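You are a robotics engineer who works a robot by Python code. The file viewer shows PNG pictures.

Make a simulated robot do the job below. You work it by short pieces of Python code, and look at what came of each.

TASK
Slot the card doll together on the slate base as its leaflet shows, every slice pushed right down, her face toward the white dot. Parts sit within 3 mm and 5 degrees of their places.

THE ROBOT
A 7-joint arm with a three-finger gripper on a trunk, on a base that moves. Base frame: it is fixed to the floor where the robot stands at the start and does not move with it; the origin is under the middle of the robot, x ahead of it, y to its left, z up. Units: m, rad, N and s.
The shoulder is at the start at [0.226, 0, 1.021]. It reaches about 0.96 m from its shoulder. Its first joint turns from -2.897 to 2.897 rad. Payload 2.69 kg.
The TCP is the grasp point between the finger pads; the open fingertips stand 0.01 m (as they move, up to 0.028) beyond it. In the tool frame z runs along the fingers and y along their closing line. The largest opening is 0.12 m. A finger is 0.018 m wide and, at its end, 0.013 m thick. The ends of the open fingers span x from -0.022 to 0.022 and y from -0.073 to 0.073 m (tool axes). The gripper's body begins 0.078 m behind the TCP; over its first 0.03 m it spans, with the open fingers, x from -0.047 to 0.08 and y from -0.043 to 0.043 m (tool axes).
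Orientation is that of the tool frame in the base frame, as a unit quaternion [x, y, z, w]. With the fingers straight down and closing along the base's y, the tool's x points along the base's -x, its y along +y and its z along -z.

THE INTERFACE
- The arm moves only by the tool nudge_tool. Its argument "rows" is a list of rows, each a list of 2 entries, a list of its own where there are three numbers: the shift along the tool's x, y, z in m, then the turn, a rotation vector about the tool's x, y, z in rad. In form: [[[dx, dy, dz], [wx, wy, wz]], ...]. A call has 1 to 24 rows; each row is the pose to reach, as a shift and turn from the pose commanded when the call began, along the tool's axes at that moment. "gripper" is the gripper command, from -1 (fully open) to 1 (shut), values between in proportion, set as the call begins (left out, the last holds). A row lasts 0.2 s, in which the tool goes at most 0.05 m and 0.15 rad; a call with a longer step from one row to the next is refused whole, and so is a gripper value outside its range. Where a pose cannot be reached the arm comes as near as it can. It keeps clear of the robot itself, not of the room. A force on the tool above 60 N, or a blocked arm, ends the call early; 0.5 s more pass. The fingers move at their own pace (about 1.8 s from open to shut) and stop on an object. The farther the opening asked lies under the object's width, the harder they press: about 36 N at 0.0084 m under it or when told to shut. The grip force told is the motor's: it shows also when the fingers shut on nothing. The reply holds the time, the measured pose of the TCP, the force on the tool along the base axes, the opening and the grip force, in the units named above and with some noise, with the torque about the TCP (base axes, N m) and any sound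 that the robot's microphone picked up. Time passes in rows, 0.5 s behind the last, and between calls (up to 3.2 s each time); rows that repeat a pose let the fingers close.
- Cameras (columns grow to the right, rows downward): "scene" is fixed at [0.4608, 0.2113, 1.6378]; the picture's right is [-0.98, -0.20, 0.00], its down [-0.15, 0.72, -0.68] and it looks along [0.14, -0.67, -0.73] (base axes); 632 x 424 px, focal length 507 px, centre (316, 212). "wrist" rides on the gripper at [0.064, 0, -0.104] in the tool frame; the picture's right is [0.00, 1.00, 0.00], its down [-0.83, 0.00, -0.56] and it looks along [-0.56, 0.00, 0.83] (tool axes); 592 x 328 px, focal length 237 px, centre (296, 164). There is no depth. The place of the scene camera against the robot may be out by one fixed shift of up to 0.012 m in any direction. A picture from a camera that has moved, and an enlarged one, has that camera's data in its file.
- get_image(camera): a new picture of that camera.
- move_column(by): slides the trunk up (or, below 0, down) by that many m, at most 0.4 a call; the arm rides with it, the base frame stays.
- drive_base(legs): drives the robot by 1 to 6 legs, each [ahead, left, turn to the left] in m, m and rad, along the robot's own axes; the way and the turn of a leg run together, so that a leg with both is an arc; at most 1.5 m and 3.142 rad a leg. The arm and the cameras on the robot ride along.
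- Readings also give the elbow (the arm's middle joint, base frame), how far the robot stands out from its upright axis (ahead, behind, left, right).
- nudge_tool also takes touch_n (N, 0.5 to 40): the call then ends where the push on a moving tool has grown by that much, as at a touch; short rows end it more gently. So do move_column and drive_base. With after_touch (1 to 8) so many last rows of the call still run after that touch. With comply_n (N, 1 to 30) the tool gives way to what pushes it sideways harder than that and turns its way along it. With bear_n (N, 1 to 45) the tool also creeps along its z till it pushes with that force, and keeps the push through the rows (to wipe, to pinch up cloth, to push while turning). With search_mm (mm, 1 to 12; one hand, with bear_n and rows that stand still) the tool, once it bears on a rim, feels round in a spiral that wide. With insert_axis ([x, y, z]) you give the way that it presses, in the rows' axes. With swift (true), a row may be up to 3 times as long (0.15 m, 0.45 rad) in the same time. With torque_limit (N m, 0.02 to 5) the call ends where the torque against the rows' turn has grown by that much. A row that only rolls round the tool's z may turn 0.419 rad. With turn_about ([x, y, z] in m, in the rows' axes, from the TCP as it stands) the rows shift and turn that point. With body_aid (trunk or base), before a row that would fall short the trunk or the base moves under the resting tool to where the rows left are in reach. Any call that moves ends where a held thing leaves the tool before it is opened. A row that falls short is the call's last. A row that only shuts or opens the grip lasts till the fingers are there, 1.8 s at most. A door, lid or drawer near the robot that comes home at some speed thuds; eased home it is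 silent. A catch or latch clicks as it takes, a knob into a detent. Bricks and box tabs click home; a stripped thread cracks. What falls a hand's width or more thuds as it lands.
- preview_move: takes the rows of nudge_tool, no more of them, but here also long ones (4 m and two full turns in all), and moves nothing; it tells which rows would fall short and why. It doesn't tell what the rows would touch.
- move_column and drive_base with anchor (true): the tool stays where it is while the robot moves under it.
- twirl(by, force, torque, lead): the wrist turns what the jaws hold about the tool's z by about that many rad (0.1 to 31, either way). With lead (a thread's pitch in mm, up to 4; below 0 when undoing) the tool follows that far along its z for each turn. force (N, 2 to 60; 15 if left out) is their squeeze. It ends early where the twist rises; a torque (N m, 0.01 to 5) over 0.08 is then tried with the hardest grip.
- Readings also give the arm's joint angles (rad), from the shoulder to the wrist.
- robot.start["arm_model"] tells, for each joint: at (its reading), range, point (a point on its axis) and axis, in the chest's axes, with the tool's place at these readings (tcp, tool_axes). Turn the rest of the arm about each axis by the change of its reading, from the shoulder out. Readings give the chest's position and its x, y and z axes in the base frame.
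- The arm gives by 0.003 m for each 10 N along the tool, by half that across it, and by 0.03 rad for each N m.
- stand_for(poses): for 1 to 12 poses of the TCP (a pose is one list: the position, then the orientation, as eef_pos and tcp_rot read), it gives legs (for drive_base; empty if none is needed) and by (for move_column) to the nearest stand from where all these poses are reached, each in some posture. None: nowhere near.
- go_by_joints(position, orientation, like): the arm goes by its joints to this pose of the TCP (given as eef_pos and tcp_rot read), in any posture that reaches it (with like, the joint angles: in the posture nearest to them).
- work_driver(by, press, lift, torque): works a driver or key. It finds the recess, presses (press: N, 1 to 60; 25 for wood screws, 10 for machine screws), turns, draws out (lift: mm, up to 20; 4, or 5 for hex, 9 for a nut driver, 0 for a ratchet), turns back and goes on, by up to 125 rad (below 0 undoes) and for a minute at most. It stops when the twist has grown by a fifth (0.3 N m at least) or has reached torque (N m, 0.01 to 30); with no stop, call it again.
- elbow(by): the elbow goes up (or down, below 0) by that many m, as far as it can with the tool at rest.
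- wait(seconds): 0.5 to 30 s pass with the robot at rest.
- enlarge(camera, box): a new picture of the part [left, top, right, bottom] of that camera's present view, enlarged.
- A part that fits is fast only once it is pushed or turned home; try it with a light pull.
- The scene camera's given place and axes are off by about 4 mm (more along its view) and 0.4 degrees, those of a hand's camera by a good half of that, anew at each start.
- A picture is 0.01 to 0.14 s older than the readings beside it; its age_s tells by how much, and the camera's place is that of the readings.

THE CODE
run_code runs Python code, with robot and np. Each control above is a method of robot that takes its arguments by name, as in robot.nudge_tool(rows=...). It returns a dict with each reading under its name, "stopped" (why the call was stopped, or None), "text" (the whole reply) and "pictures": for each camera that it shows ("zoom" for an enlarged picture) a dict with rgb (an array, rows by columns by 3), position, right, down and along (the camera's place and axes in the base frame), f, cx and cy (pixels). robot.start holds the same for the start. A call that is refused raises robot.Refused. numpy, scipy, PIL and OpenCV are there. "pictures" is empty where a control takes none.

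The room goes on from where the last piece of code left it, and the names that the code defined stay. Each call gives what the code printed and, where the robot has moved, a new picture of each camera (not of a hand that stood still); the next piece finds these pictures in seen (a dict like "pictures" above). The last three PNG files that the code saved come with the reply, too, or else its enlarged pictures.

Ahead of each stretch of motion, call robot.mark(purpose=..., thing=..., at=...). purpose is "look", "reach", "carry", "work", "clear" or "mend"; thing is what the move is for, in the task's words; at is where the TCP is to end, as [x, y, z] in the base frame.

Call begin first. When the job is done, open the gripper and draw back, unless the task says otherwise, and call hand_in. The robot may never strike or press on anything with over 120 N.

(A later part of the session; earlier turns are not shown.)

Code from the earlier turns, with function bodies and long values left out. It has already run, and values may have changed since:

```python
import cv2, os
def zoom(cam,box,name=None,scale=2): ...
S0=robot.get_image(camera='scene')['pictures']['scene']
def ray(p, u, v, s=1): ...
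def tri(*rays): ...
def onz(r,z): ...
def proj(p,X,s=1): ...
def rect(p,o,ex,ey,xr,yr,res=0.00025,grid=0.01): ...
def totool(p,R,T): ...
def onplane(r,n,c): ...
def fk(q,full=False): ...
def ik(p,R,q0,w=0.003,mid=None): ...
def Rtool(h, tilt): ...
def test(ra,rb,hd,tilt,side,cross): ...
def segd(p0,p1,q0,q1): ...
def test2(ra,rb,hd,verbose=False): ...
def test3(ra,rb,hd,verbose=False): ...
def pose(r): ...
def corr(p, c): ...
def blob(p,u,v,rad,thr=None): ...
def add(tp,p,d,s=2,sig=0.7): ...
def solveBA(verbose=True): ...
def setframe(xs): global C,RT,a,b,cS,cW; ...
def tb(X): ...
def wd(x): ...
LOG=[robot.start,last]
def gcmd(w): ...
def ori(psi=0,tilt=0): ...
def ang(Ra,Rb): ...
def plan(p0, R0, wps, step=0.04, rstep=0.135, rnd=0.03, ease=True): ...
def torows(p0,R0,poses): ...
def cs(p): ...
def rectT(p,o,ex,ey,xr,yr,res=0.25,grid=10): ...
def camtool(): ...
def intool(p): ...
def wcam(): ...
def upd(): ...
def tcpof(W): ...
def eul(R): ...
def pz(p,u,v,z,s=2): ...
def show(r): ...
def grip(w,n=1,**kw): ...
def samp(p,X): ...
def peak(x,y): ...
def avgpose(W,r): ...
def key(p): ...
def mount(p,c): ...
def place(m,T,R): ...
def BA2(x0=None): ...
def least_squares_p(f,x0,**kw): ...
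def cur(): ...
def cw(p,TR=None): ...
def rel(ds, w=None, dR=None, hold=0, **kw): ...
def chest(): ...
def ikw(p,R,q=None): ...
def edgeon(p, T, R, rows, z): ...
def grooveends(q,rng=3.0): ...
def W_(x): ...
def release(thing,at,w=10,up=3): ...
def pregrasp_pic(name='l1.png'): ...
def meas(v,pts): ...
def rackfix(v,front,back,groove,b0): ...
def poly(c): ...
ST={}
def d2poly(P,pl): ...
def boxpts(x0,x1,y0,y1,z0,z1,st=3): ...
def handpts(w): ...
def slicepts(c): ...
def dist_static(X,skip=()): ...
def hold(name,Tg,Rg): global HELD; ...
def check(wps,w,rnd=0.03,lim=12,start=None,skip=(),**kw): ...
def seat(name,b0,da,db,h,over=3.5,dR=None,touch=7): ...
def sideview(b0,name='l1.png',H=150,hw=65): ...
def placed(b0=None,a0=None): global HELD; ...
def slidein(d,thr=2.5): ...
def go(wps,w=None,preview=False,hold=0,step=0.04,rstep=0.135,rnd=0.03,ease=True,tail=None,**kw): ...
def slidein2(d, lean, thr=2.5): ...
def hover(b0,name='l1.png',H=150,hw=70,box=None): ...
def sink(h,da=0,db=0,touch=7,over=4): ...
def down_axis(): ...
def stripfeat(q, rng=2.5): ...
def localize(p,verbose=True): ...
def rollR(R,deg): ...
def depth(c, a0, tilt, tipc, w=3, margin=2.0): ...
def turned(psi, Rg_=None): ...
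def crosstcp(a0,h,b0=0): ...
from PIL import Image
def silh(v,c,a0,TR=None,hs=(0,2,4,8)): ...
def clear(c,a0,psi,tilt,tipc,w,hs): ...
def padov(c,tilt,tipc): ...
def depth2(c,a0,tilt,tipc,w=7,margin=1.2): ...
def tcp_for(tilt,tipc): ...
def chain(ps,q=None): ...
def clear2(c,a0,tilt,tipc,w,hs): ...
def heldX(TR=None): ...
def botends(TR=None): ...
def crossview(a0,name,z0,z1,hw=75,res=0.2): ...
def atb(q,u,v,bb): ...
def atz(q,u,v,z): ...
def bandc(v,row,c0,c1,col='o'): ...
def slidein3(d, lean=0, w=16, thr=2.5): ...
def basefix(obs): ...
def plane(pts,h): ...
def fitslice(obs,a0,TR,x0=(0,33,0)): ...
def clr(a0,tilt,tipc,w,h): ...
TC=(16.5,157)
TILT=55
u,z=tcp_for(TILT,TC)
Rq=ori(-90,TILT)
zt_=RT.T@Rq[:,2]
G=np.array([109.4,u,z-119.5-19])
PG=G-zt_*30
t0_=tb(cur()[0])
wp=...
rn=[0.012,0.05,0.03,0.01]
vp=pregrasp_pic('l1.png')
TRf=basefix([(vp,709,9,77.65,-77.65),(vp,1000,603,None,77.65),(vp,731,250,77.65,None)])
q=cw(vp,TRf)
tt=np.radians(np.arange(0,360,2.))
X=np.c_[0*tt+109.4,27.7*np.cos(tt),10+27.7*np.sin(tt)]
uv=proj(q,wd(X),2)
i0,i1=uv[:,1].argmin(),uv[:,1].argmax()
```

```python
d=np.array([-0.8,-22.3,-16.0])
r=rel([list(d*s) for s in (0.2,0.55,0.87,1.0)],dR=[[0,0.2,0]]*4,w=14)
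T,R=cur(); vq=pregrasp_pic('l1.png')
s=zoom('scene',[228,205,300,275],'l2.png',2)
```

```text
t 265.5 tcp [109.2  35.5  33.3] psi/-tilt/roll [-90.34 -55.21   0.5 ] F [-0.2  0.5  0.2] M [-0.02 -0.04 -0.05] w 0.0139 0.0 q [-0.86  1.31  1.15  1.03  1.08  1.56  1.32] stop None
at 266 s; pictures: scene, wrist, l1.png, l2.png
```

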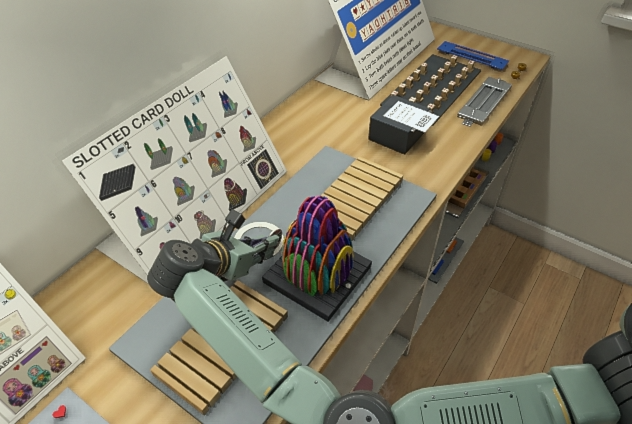

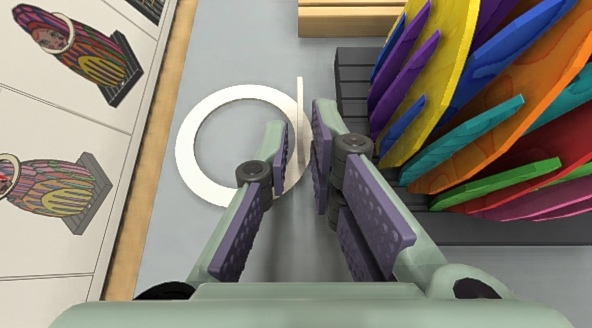

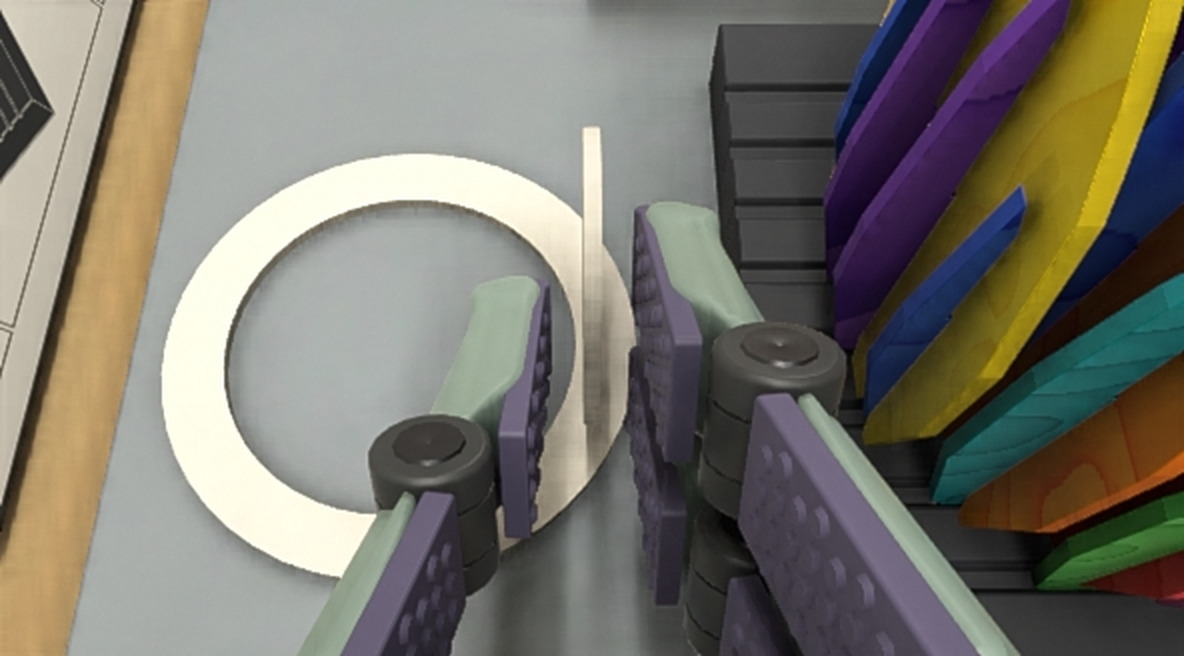

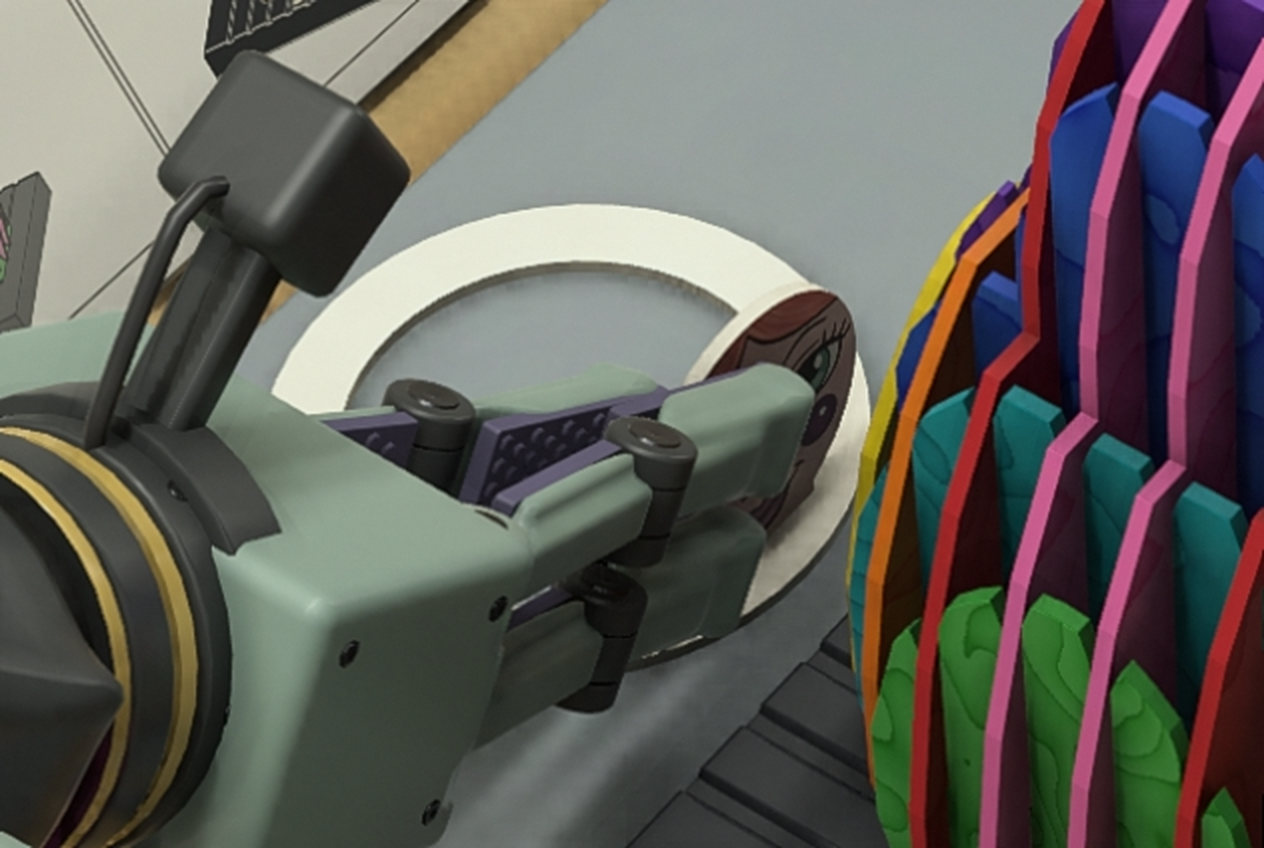

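```python
r=grip(0)
T,R=cur(); vg=zoom('wrist',[165,60,345,220],'l1.png',2)
q=cw(vg); Image.fromarray(rectT(q,[0,0,-16],[0,-1,0],[1,0,0],(-65,65),(85,215),0.2,5)).save('l2.png')
```

```text
t 266.5 tcp [109.5  35.4  33.3] psi/-tilt/roll [-89.78 -55.4   -0.13] F [ 0.1 -0.6 -0.5] M [0. 0. 0.] w 0.0033 32.9 q [-0.86  1.31  1.15  1.02  1.07  1.56  1.32] stop None
    ['mean force: [0.24, -0.41, 0.29]']
at 267 s; pictures: scene, wrist, l1.png, l2.png
```

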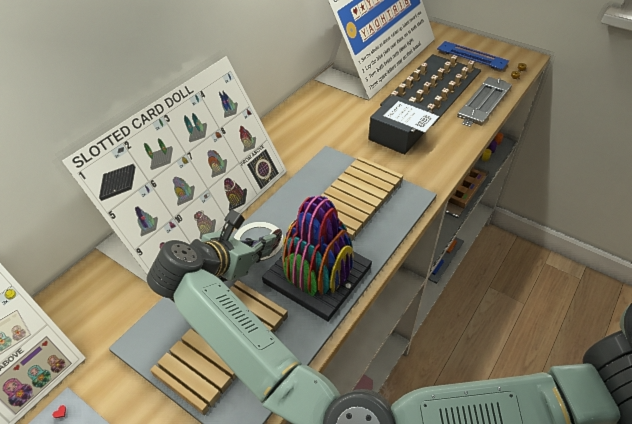

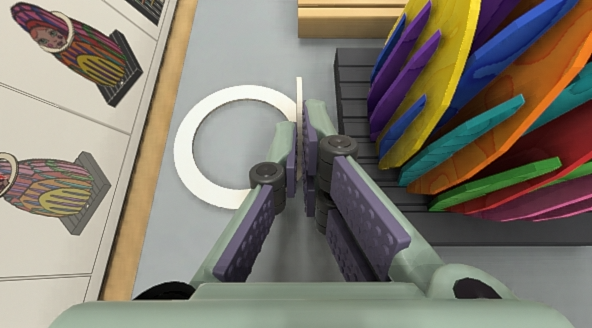

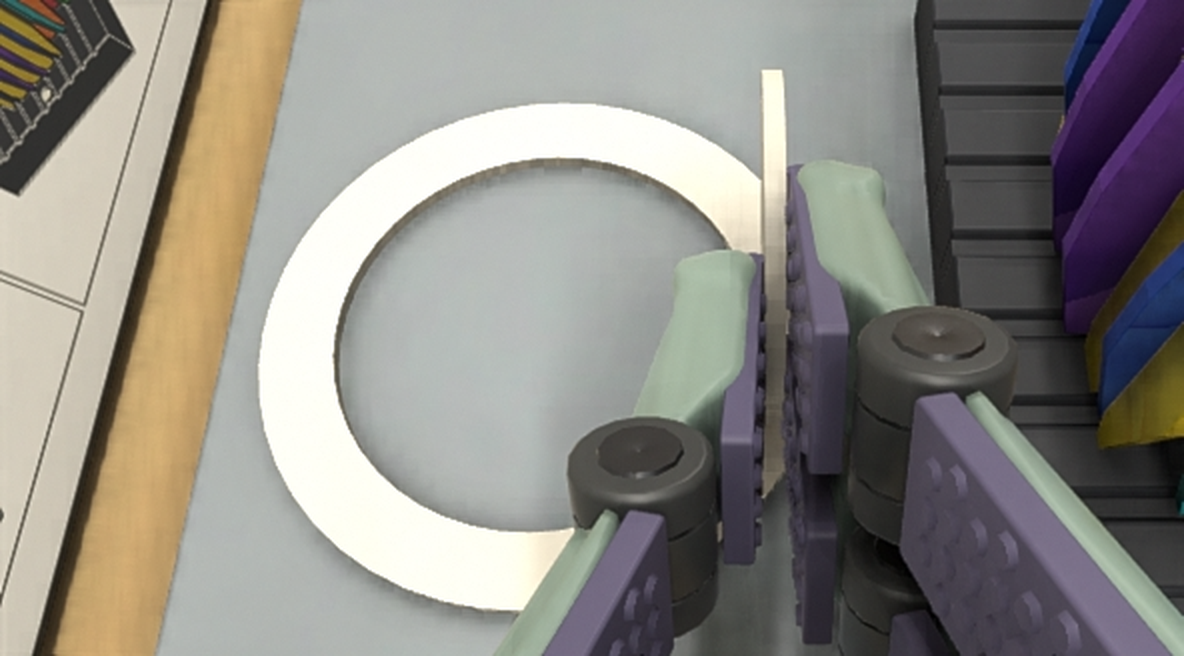

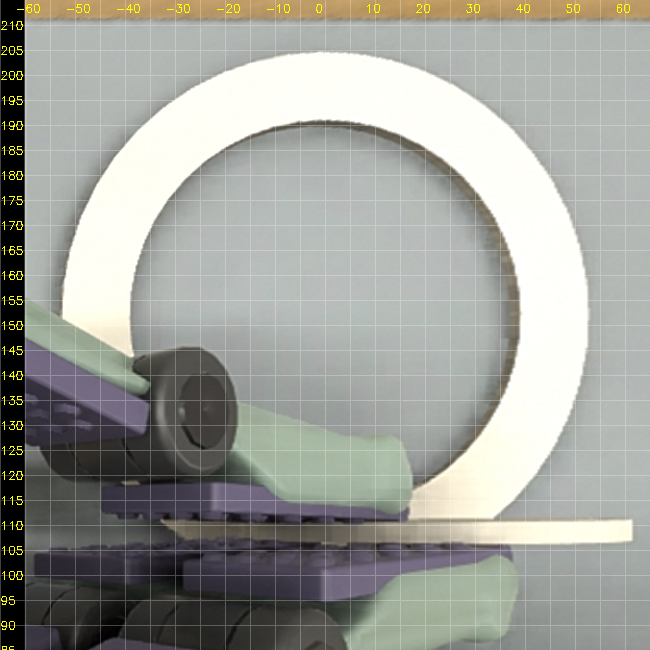

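```python
Tg,Rg=cur(); Rt=RT.T@Rg; cen_=np.array([152.0,0,-19.0])
tt=np.radians(np.arange(0,360,4.))
X=np.vstack([np.c_[cen_[0]+rr*np.cos(tt),rr*np.sin(tt),0*tt+zz] for rr in(39.1,46,52.8) for zz in(-19,-16)]+[np.c_[0*tt+aa,27.7*np.cos(tt),10+27.7*np.sin(tt)] for aa in(108,111)])
HELD=('ring',(X-tb(Tg))@Rt,'disc'); RC=(cen_-tb(Tg))@Rt; off=tb(Tg)-cen_; print(off)
def ringtcp(zb,a0=-0.35,b0=0): return wd(np.array([a0,b0,zb])+off)
t0_=tb(Tg)
wp=[(wd(t0_+[0,0,40]),Rg),(wd([104,35.4,205]),Rg),(wd([55,35.4,259]),Rg),(ringtcp(204),Rg),(ringtcp(172),Rg)]
rn=[0.02,0.04,0.03,0.012]
check(wp,3,rn,lim=25)
check([(ringtcp(119.6),Rg)],3,start=(ringtcp(172),Rg),lim=5)
```

```text
[-42.5494  35.3808  52.278 ]
  near ('held', 'purple2') (9.4, [-43.0, 35.0, 224.0])
  near ('held', 'purple1') (9.4, [-43.0, 35.0, 224.0])
  near ('held', 'pink2') (9.5, [-43.0, 35.0, 224.0])
  near ('held', 'pink1') (9.7, [-43.0, 35.0, 224.0])
  near ('held', 'blue1') (9.4, [-43.0, 35.0, 224.0])
  near ('held', 'blue2') (9.4, [-43.0, 35.0, 224.0])
  near ('held', 'red2') (9.3, [-43.0, 35.0, 224.0])
  near ('held', 'red1') (9.8, [-43.0, 35.0, 224.0])
  near ('held', 'blue1') (-0.4, [-43.0, 35.0, 172.0])
  near ('held', 'blue2') (-0.4, [-43.0, 35.0, 172.0])
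  near ('held', 'purple2') (-0.1, [-43.0, 35.0, 172.0])
  near ('held', 'purple1') (-0.1, [-43.0, 35.0, 172.0])
  near ('held', 'red2') (0.1, [-43.0, 35.0, 172.0])
  near ('held', 'red1') (0.1, [-43.0, 35.0, 172.0])
  near ('held', 'pink2') (-0.1, [-43.0, 35.0, 172.0])
  near ('held', 'pink1') (0.1, [-43.0, 35.0, 172.0])
  near ('hand', 'red1') (2.6, [-43.0, 35.0, 172.0])
  near ('hand', 'purple2') (1.5, [-43.0, 35.0, 172.0])
  near ('hand', 'blue2') (2.7, [-43.0, 35.0, 172.0])
  near ('held', 'teal2') (0.1, [-43.0, 35.0, 172.0])
  near ('held', 'teal1') (0.1, [-43.0, 35.0, 172.0])
  near ('held', 'orange1') (0.1, [-43.0, 35.0, 172.0])
  near ('held', 'orange2') (0.1, [-43.0, 35.0, 172.0])
at 267 s; pictures: none, as the robot has not moved
```

```python
robot.mark(purpose='carry',thing='ring with the face',at=W_(tb(ringtcp(119.5))))
r=go(wp,rnd=rn,tail=(4,2.5,1.8))
T,R=cur(); rc=(RT.T@R)@RC+tb(T); print('ring centre',rc.round(2),'normal',((RT.T@R)@(Rt.T@np.array([0,0,1.]))).round(4))
v=zoom('wrist',[165,60,345,220],'l1.png',2)
s=zoom('scene',[275,160,365,260],'l2.png',2)
```

```text
t 269.6 tcp [-42.8  35.9 223.1] psi/-tilt/roll [-90.13 -55.25  -0.01] F [-0.6 -0.3  0.1] M [-0.02  0.    0.01] w 0.0033 32.8 q [-1.18  1.44  0.99  1.62  0.87  1.58  0.84] stop None
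ring centre [ -0.38   0.45 170.79] normal [-0.0012 -0.0025  1.    ]
at 270 s; pictures: scene, wrist, l1.png, l2.png
```

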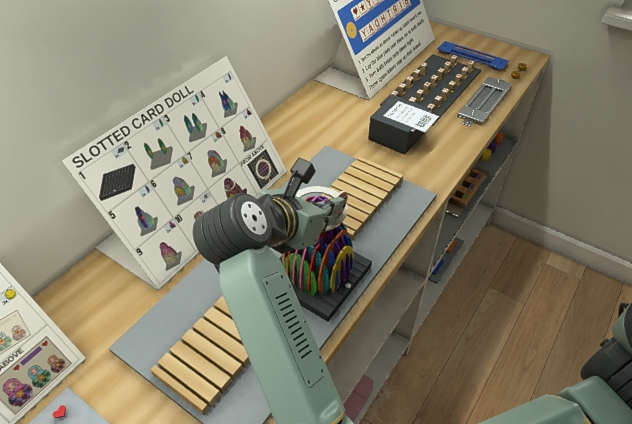

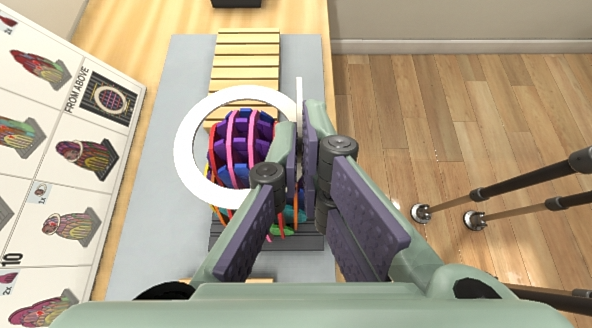

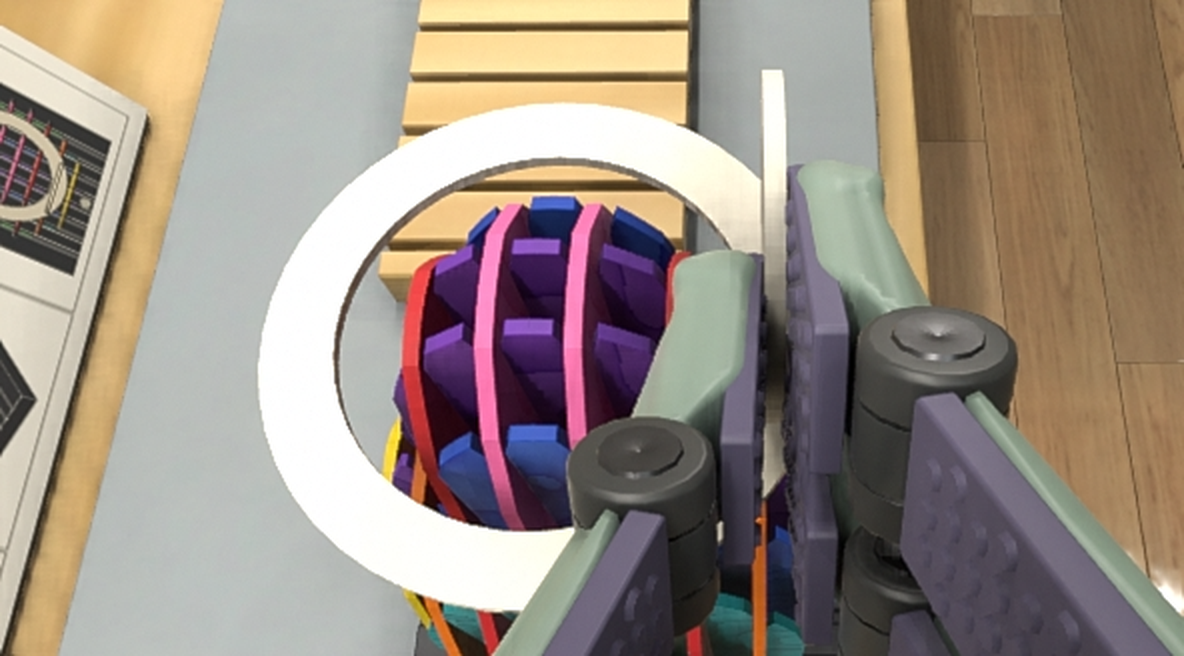

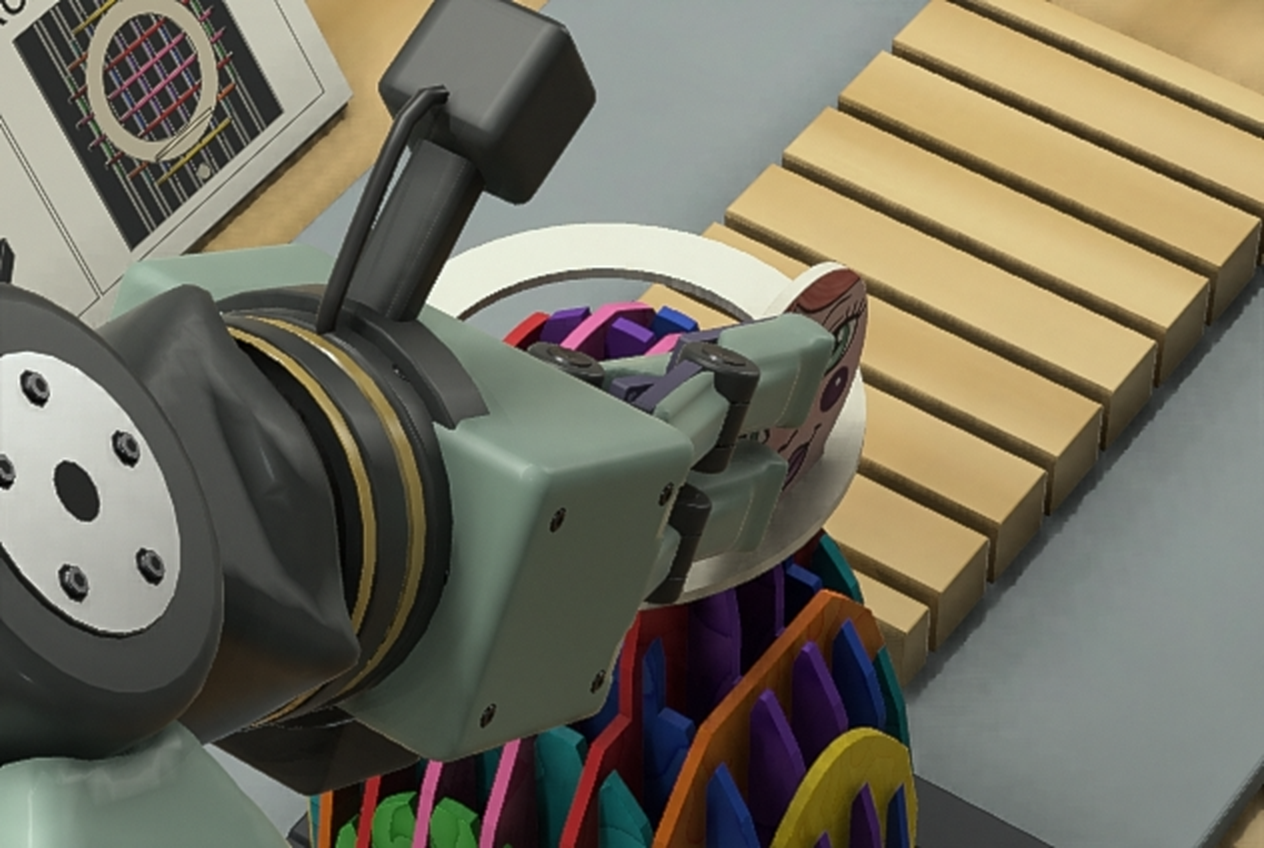

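```python
q=cw(v)
m=np.array([pz(q,555.5,202.5,178.3),pz(q,533,433,178.3),pz(q,536,246,187.6),pz(q,529,327,187.6)]); print(m.round(2),m[:2].mean(0).round(2),m[2:].mean(0).round(2))
print('pink',pz(q,485,326,187.3).round(2),pz(q,575,326,187.3).round(2))
```

```text
[[ -1.51 -24.7  178.3 ]
 [ -1.01  22.87 178.3 ]
 [ -0.98  -9.21 187.6 ]
 [ -1.06   6.92 187.6 ]] [ -1.26  -0.91 178.3 ] [ -1.02  -1.15 187.6 ]
pink [  6.62   6.54 187.3 ] [ -8.89   6.6  187.3 ]
at 270 s; pictures: none, as the robot has not moved
```

```python
robot.mark(purpose='work',thing='ring with the face',at=W_(tb(ringtcp(119.5))))
zs=[3,9,17,26,34,41,46,49,51,52.3,53.3]
r=rel([[-0.7,-1.5,-z] for z in zs],touch_n=3)
T,R=cur(); rc=(RT.T@R)@RC+tb(T); print('ring centre',rc.round(2),'normal',((RT.T@R)@(Rt.T@np.array([0,0,1.]))).round(4))
v=zoom('wrist',[165,60,345,220],'l1.png',2)
s=zoom('scene',[275,180,365,280],'l2.png',2)
```

```text
t 273.1 tcp [-43.5  35.8 173. ] psi/-tilt/roll [-90.24 -55.37   0.04] F [0.2 0.2 2.3] M [-0.07 -0.01  0.01] w 0.0033 33.2 q [-1.21  1.34  1.04  1.68  0.93  1.56  0.88] stop stopped in row 11: the force on the tool changed by as much as was asked; the commanded pose now lies on the row's line, as far along as the tool got
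    ["stopped in row 11: the force on the tool changed by as much as was asked; the commanded pose now lies on the row's line, as far along as the tool got"]
ring centre [ -1.08   0.18 120.82] normal [-0.0017 -0.0005  1.    ]
at 273 s; pictures: scene, wrist, l1.png, l2.png
```

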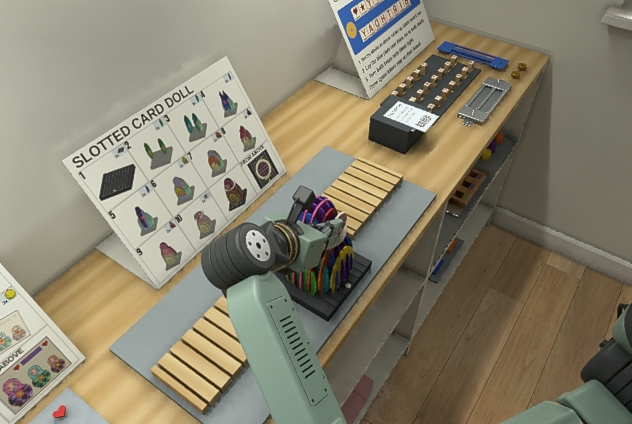

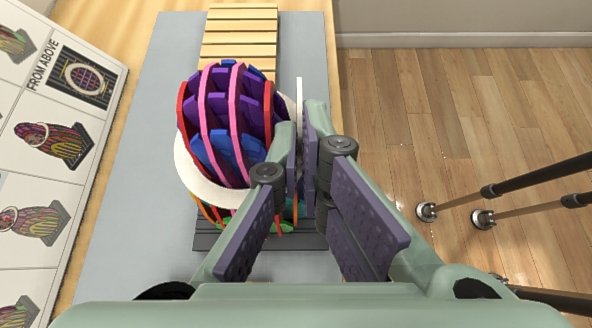

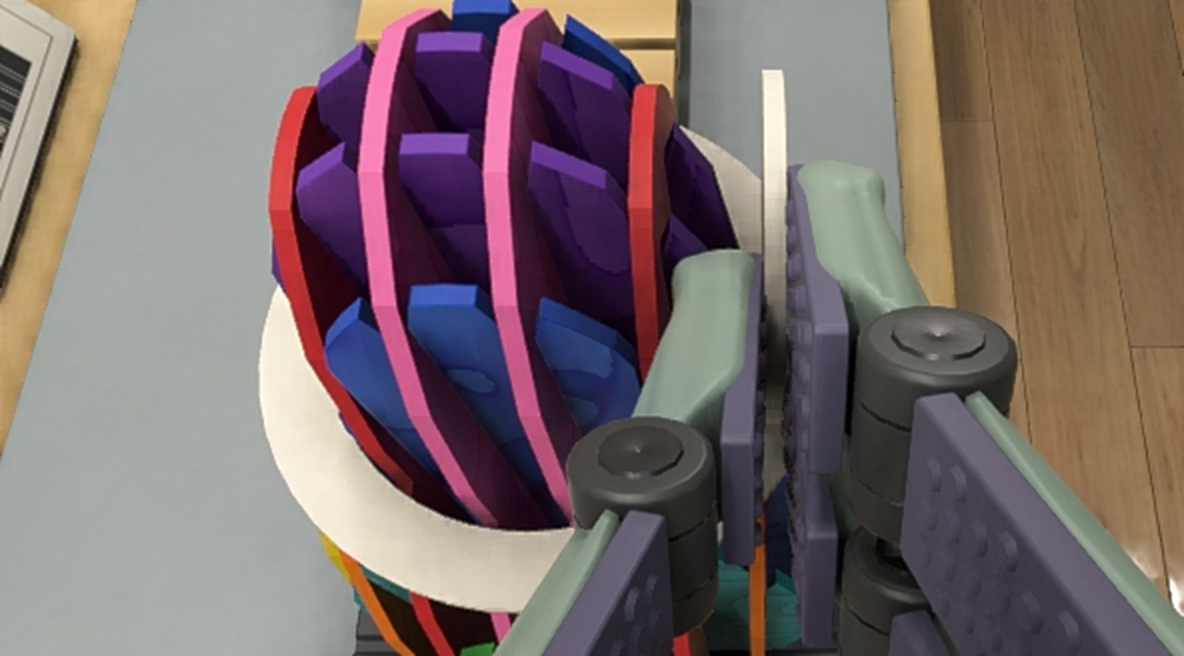

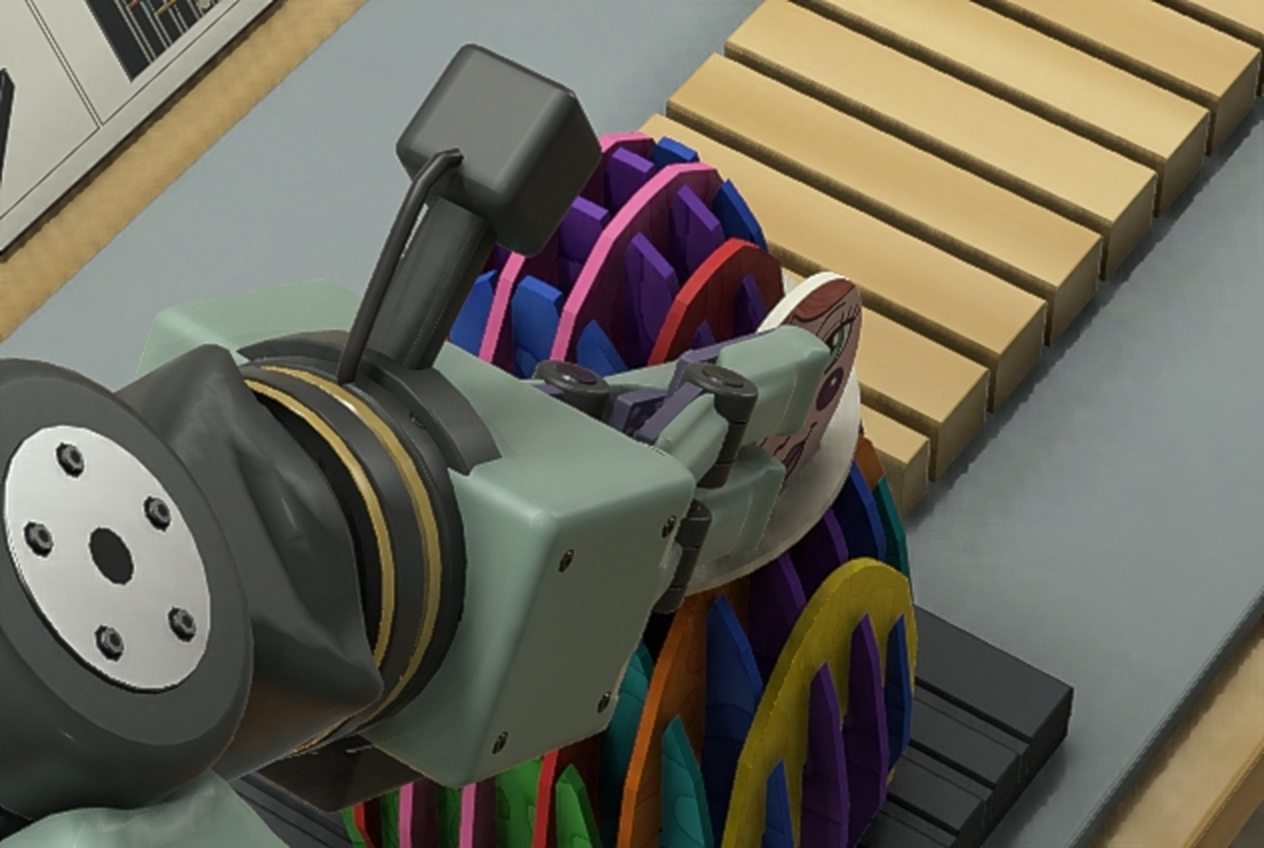

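```python
HELD=None; ST['ring']=('disc',np.array([-42.65,0,0.]),1)
t0_=tb(T); zt_=RT.T@R[:,2]
for L in (0,100,140,180):
    p_=t0_-zt_*L+[-0.1*L,0,0]; print(L,p_.round(0),proj(cs(S0),wd([p_+zt_*23,p_-zt_*100,p_-zt_*270])).round(0).tolist())
chain([(t0_-zt_*140+[-14,0,0],R)])
print(proj(cs(S0),wd(tb(LOG[-1]['elbow']))))
```

```text
0 [-44.  36. 173.] [[333.0, 230.0], [296.0, 241.0], [222.0, 262.0]]
100 [-53. 118. 230.] [[309.0, 241.0], [262.0, 256.0], [165.0, 286.0]]
140 [-57. 151. 253.] [[297.0, 247.0], [246.0, 263.0], [136.0, 298.0]]
180 [-61. 184. 275.] [[285.0, 253.0], [228.0, 271.0], [103.0, 311.0]]
[-57. 151. 253.] [-1.39  1.73  1.25  1.4   0.5   1.65  1.21] 0.0001 0.36
[394.9136 528.6544]
at 273 s; pictures: none, as the robot has not moved
```

```python
robot.mark(purpose='clear',thing='ring with the face',at=W_([-55,215,262]))
r=rel([[-0.3,0,0.3],[-0.6,0,0.8]],w=6.8)
T,R=cur(); v=zoom('wrist',[165,60,345,220],'l1.png',2)
```

```text
t 274.0 tcp [-43.7  36.3 174.5] psi/-tilt/roll [-90.18 -55.26   0.01] F [ 0.2  0.3 -0.7] M [0.01 0.   0.02] w 0.0067 0.2 q [-1.21  1.35  1.04  1.68  0.93  1.56  0.88] stop None
at 274 s; pictures: scene, wrist, l1.png
```

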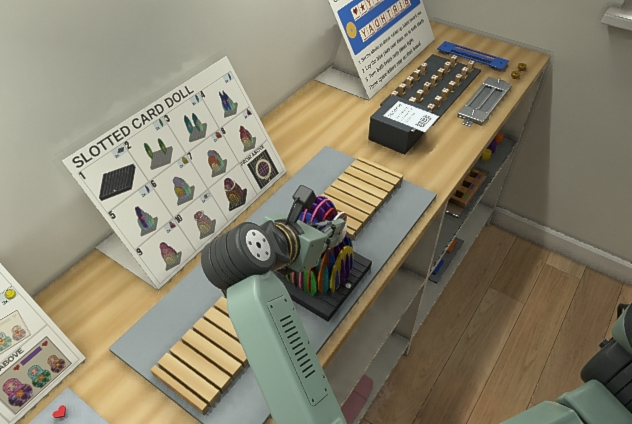

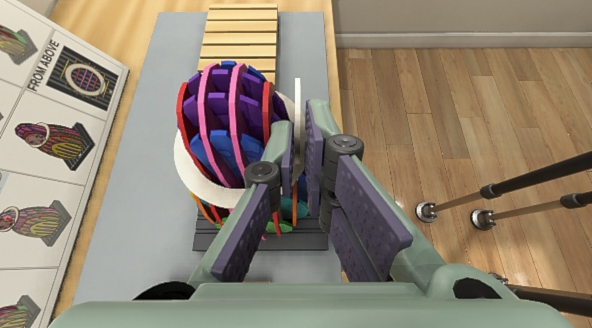

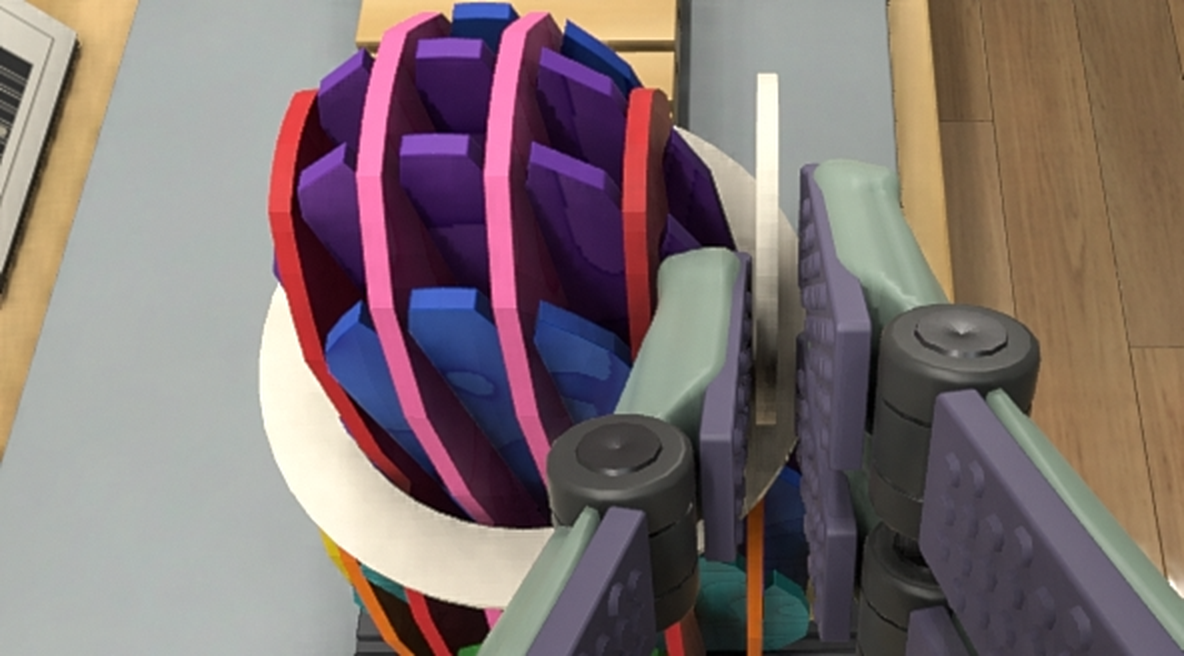

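```python
r=robot.nudge_tool(rows=[[[0,0,-z],[0,0,0]] for z in (0.005,0.016,0.034,0.058)]); LOG.append(r); show(r)
T,R=cur()
r=go([(wd([-55,215,262]),R)],w=120)
s=zoom('scene',[260,175,380,325],'l2.png',2)
T,R=cur()
v=zoom('wrist',[215,20,335,150],'l1.png',2)
```

```text
t 275.3 tcp [-44.4  84.1 207.5] psi/-tilt/roll [-90.14 -55.37   0.05] F [0.2 0.8 0. ] M [-0.02 -0.02 -0.01] w 0.0067 0.0 q [-1.23  1.4   0.98  1.57  0.87  1.66  0.92] stop None
t 276.7 tcp [-55.9 211.9 260.8] psi/-tilt/roll [-90.03 -55.08  -0.09] F [ 0.2 -0.3 -0.1] M [ 0.06 -0.01  0.  ] w 0.1027 0.0 q [-1.31  1.61  1.03  1.2   0.7   1.9   1.16] stop None
at 277 s; pictures: scene, wrist, l2.png, l1.png
```

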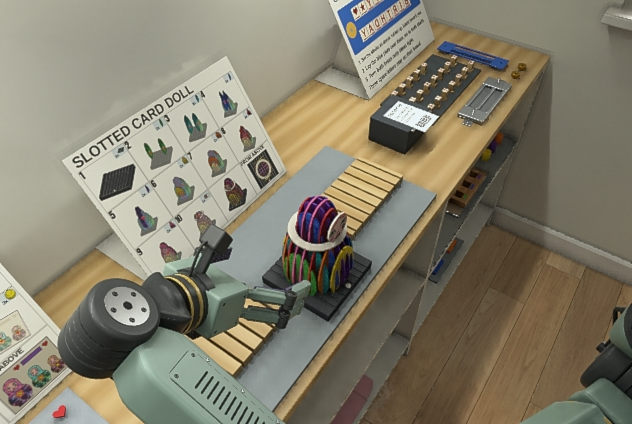

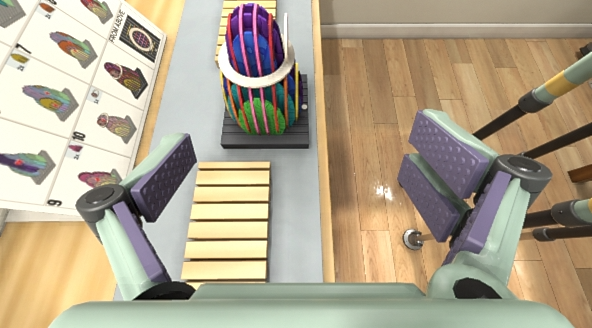

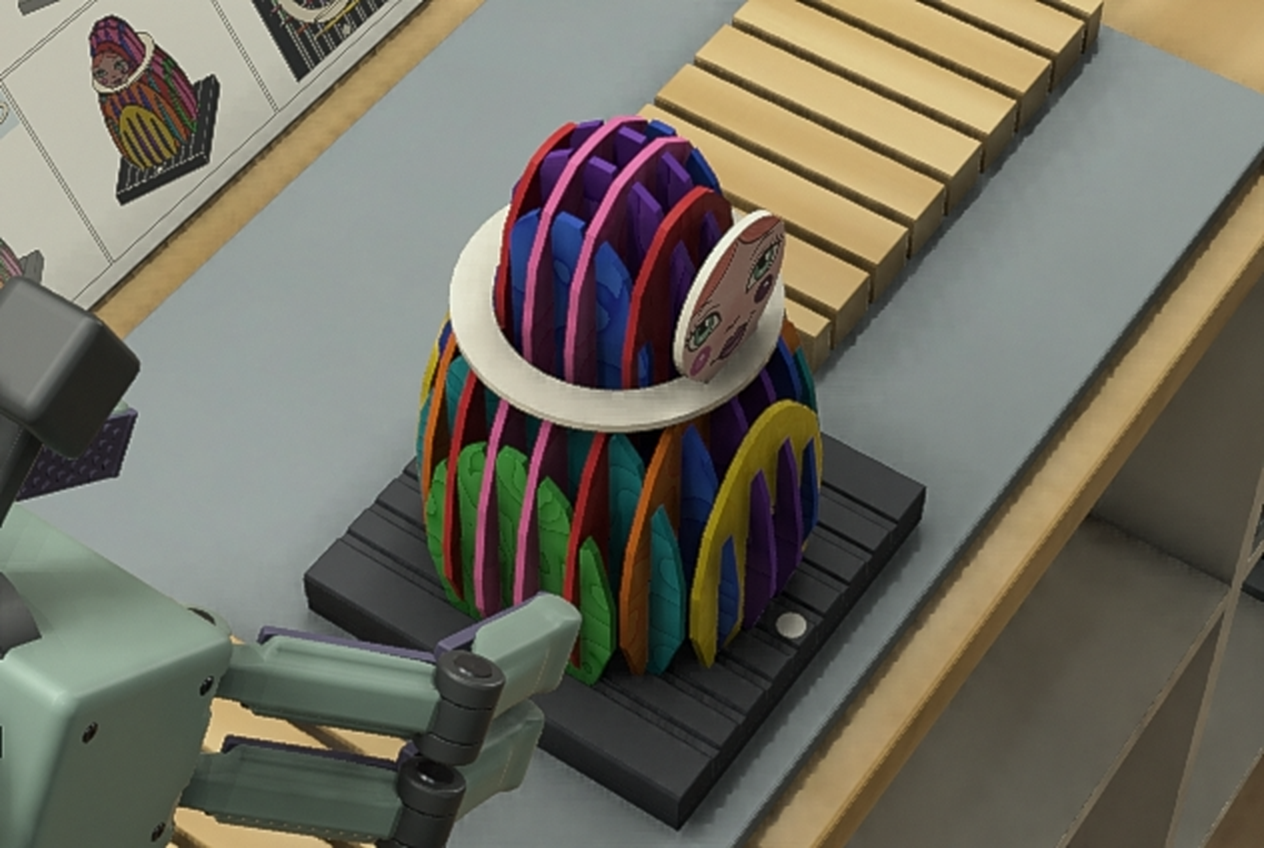

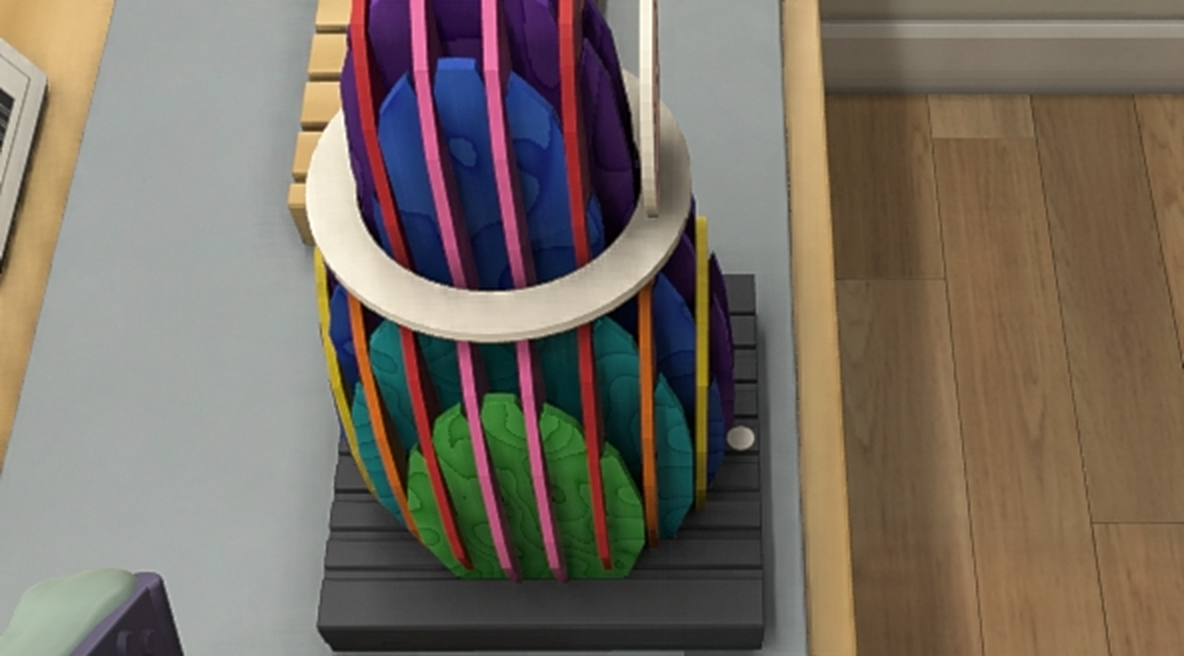

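```python
vf=zoom('wrist',[195,0,335,152])
TRf=basefix([(v,318,627,77.65,77.65),(v,764,625,-77.65,77.65),(v,755,275,-77.65,-77.65)])
q=cw(vf,TRf); sc=cs(zoom('scene',[268,185,372,320]))
ims=[]
for pic in (q,sc):
    im=rectT(pic,[0,0,122.5],[0,-1,0],[1,0,0],(-62,62),(-62,62),0.2,10).copy()
    for rr in(39.1,52.8): cv2.circle(im,(310,312),int(rr/0.2),(0,255,0),1)
    ims.append(im[:620,:620])
Image.fromarray(np.hstack(ims)).save('l1.png')
def overlay(pic,S=2):
    im=np.array(Image.fromarray(pic['rgb']).resize((pic['rgb'].shape[1]*S,pic['rgb'].shape[0]*S),Image.LANCZOS))
    for n,(c,o,cr) in ST.items():
        if n=='ring': pl=poly(c); X=np.c_[0*pl[:,0]-44.15,pl[:,0],pl[:,1]]
        elif cr: pl=poly(c); X=np.c_[0*pl[:,0]+o[0]-1.85,pl[:,0],pl[:,1]]
        else: pl=poly(c); pl=pl[pl[:,1]>=0]; X=np.c_[pl[:,0]-0.35,0*pl[:,0]+o[1]+1.5,pl[:,1]]
        if n in('ring','yellow2','orange2','red1','pink1','pink2','green2','teal2','blue2'):
            for p_ in proj(pic,wd(X),S): cv2.circle(im,(int(round(p_[0])),int(round(p_[1]))),2,(255,255,255),-1)
    return im
Image.fromarray(overlay(sc)).save('l2.png')
vd=zoom('wrist',[250,0,330,70],'l3.png',2)
```

```text
fix [ 0.    2.13  1.51 -0.14  0.05  0.06] res [ 0.23 -0.11 -0.15 -0.65 -0.09  0.62]
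at 277 s; pictures: l1.png, l2.png, l3.png
```

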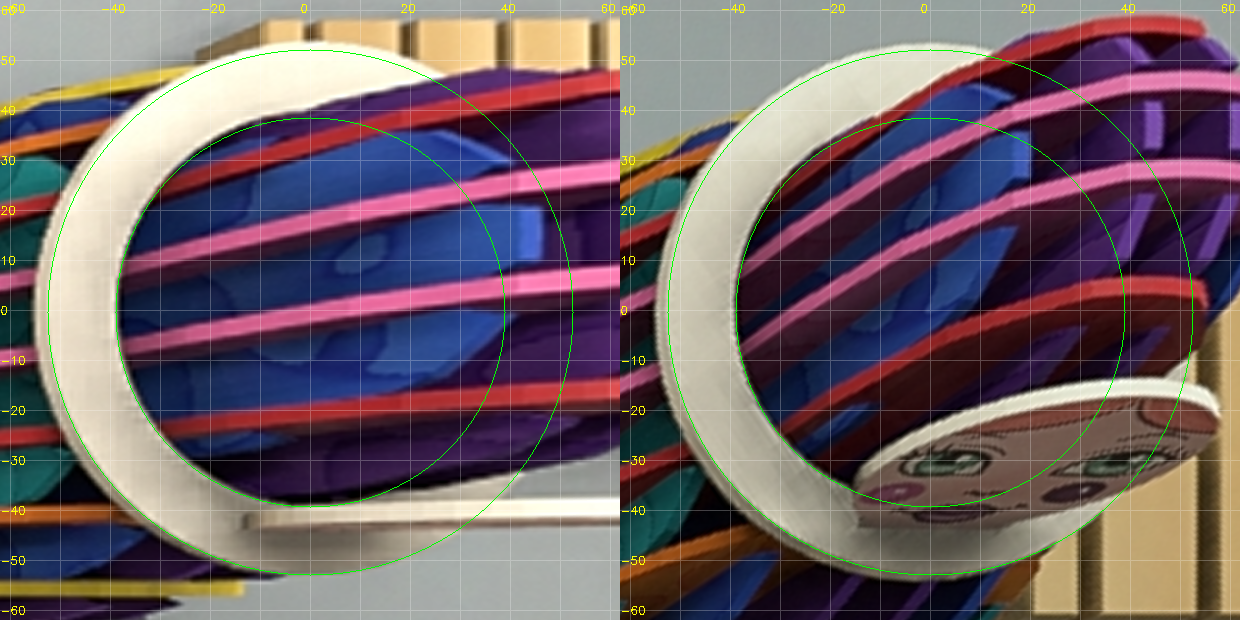

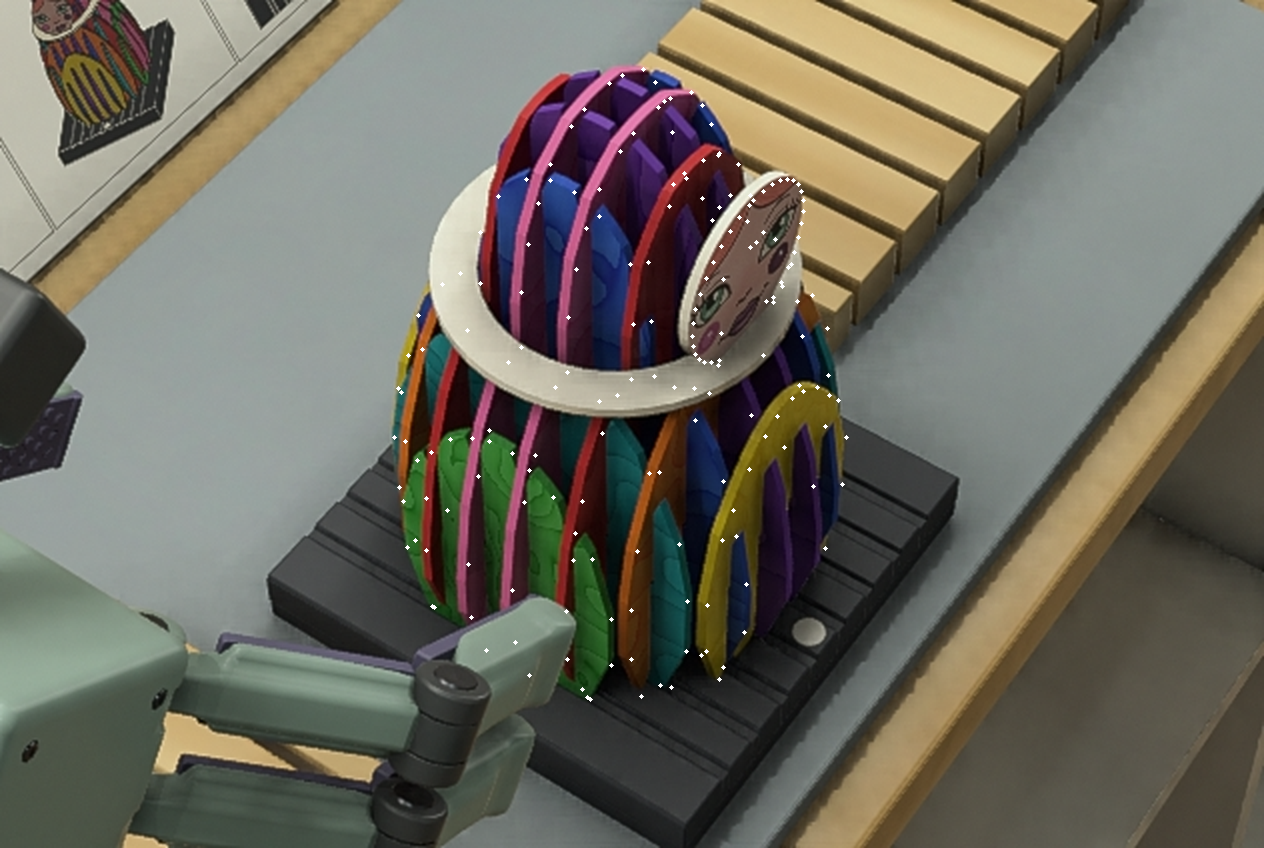

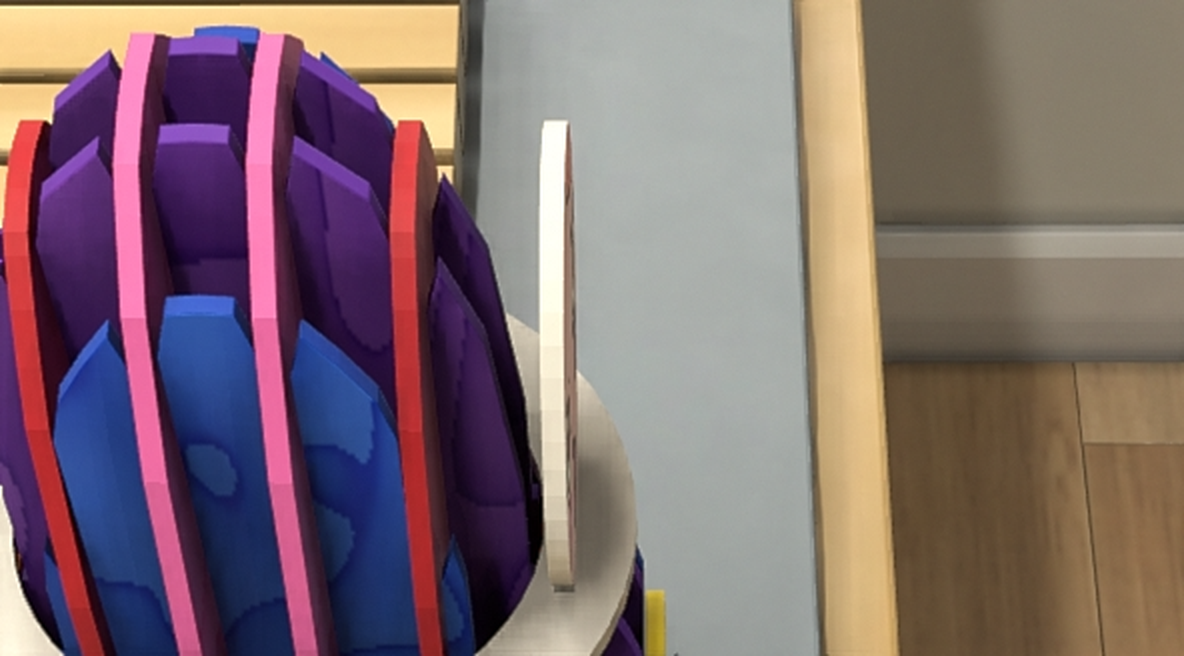

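```python
q=cw(vd,TRf)
tt=np.radians(np.arange(0,360,2.)); X=np.c_[0*tt-42.6,27.7*np.cos(tt),148.5+27.7*np.sin(tt)]; uv=proj(q,wd(X),2); i0,i1=uv[:,1].argmin(),uv[:,1].argmax()
p0_,p1_=pz(q,556,121,X[i0,2]),pz(q,559,585,X[i1,2]); print(X[i0].round(1),p0_.round(2),X[i1].round(1),p1_.round(2),'yaw',np.degrees((p0_[0]-p1_[0])/(p1_[1]-p0_[1])).round(2))
now=robot.get_image(camera='scene')['pictures']['scene']['rgb']; st=robot.start['pictures']['scene']['rgb']
df=np.clip(np.abs(cv2.GaussianBlur(now,(3,3),0).astype(int)-cv2.GaussianBlur(st,(3,3),0).astype(int)).max(2)*3,0,255).astype(np.uint8)
Image.fromarray(np.vstack([np.hstack([st,now]),np.hstack([np.dstack([df]*3),np.zeros_like(now)])])).save('l1.png')
```

```text
[-42.6 -16.3 170.9] [-42.4  -19.13 170.91] [-42.6  19.9 129.3] [-41.79  18.95 129.26] yaw -0.92
at 277 s; pictures: l1.png
```

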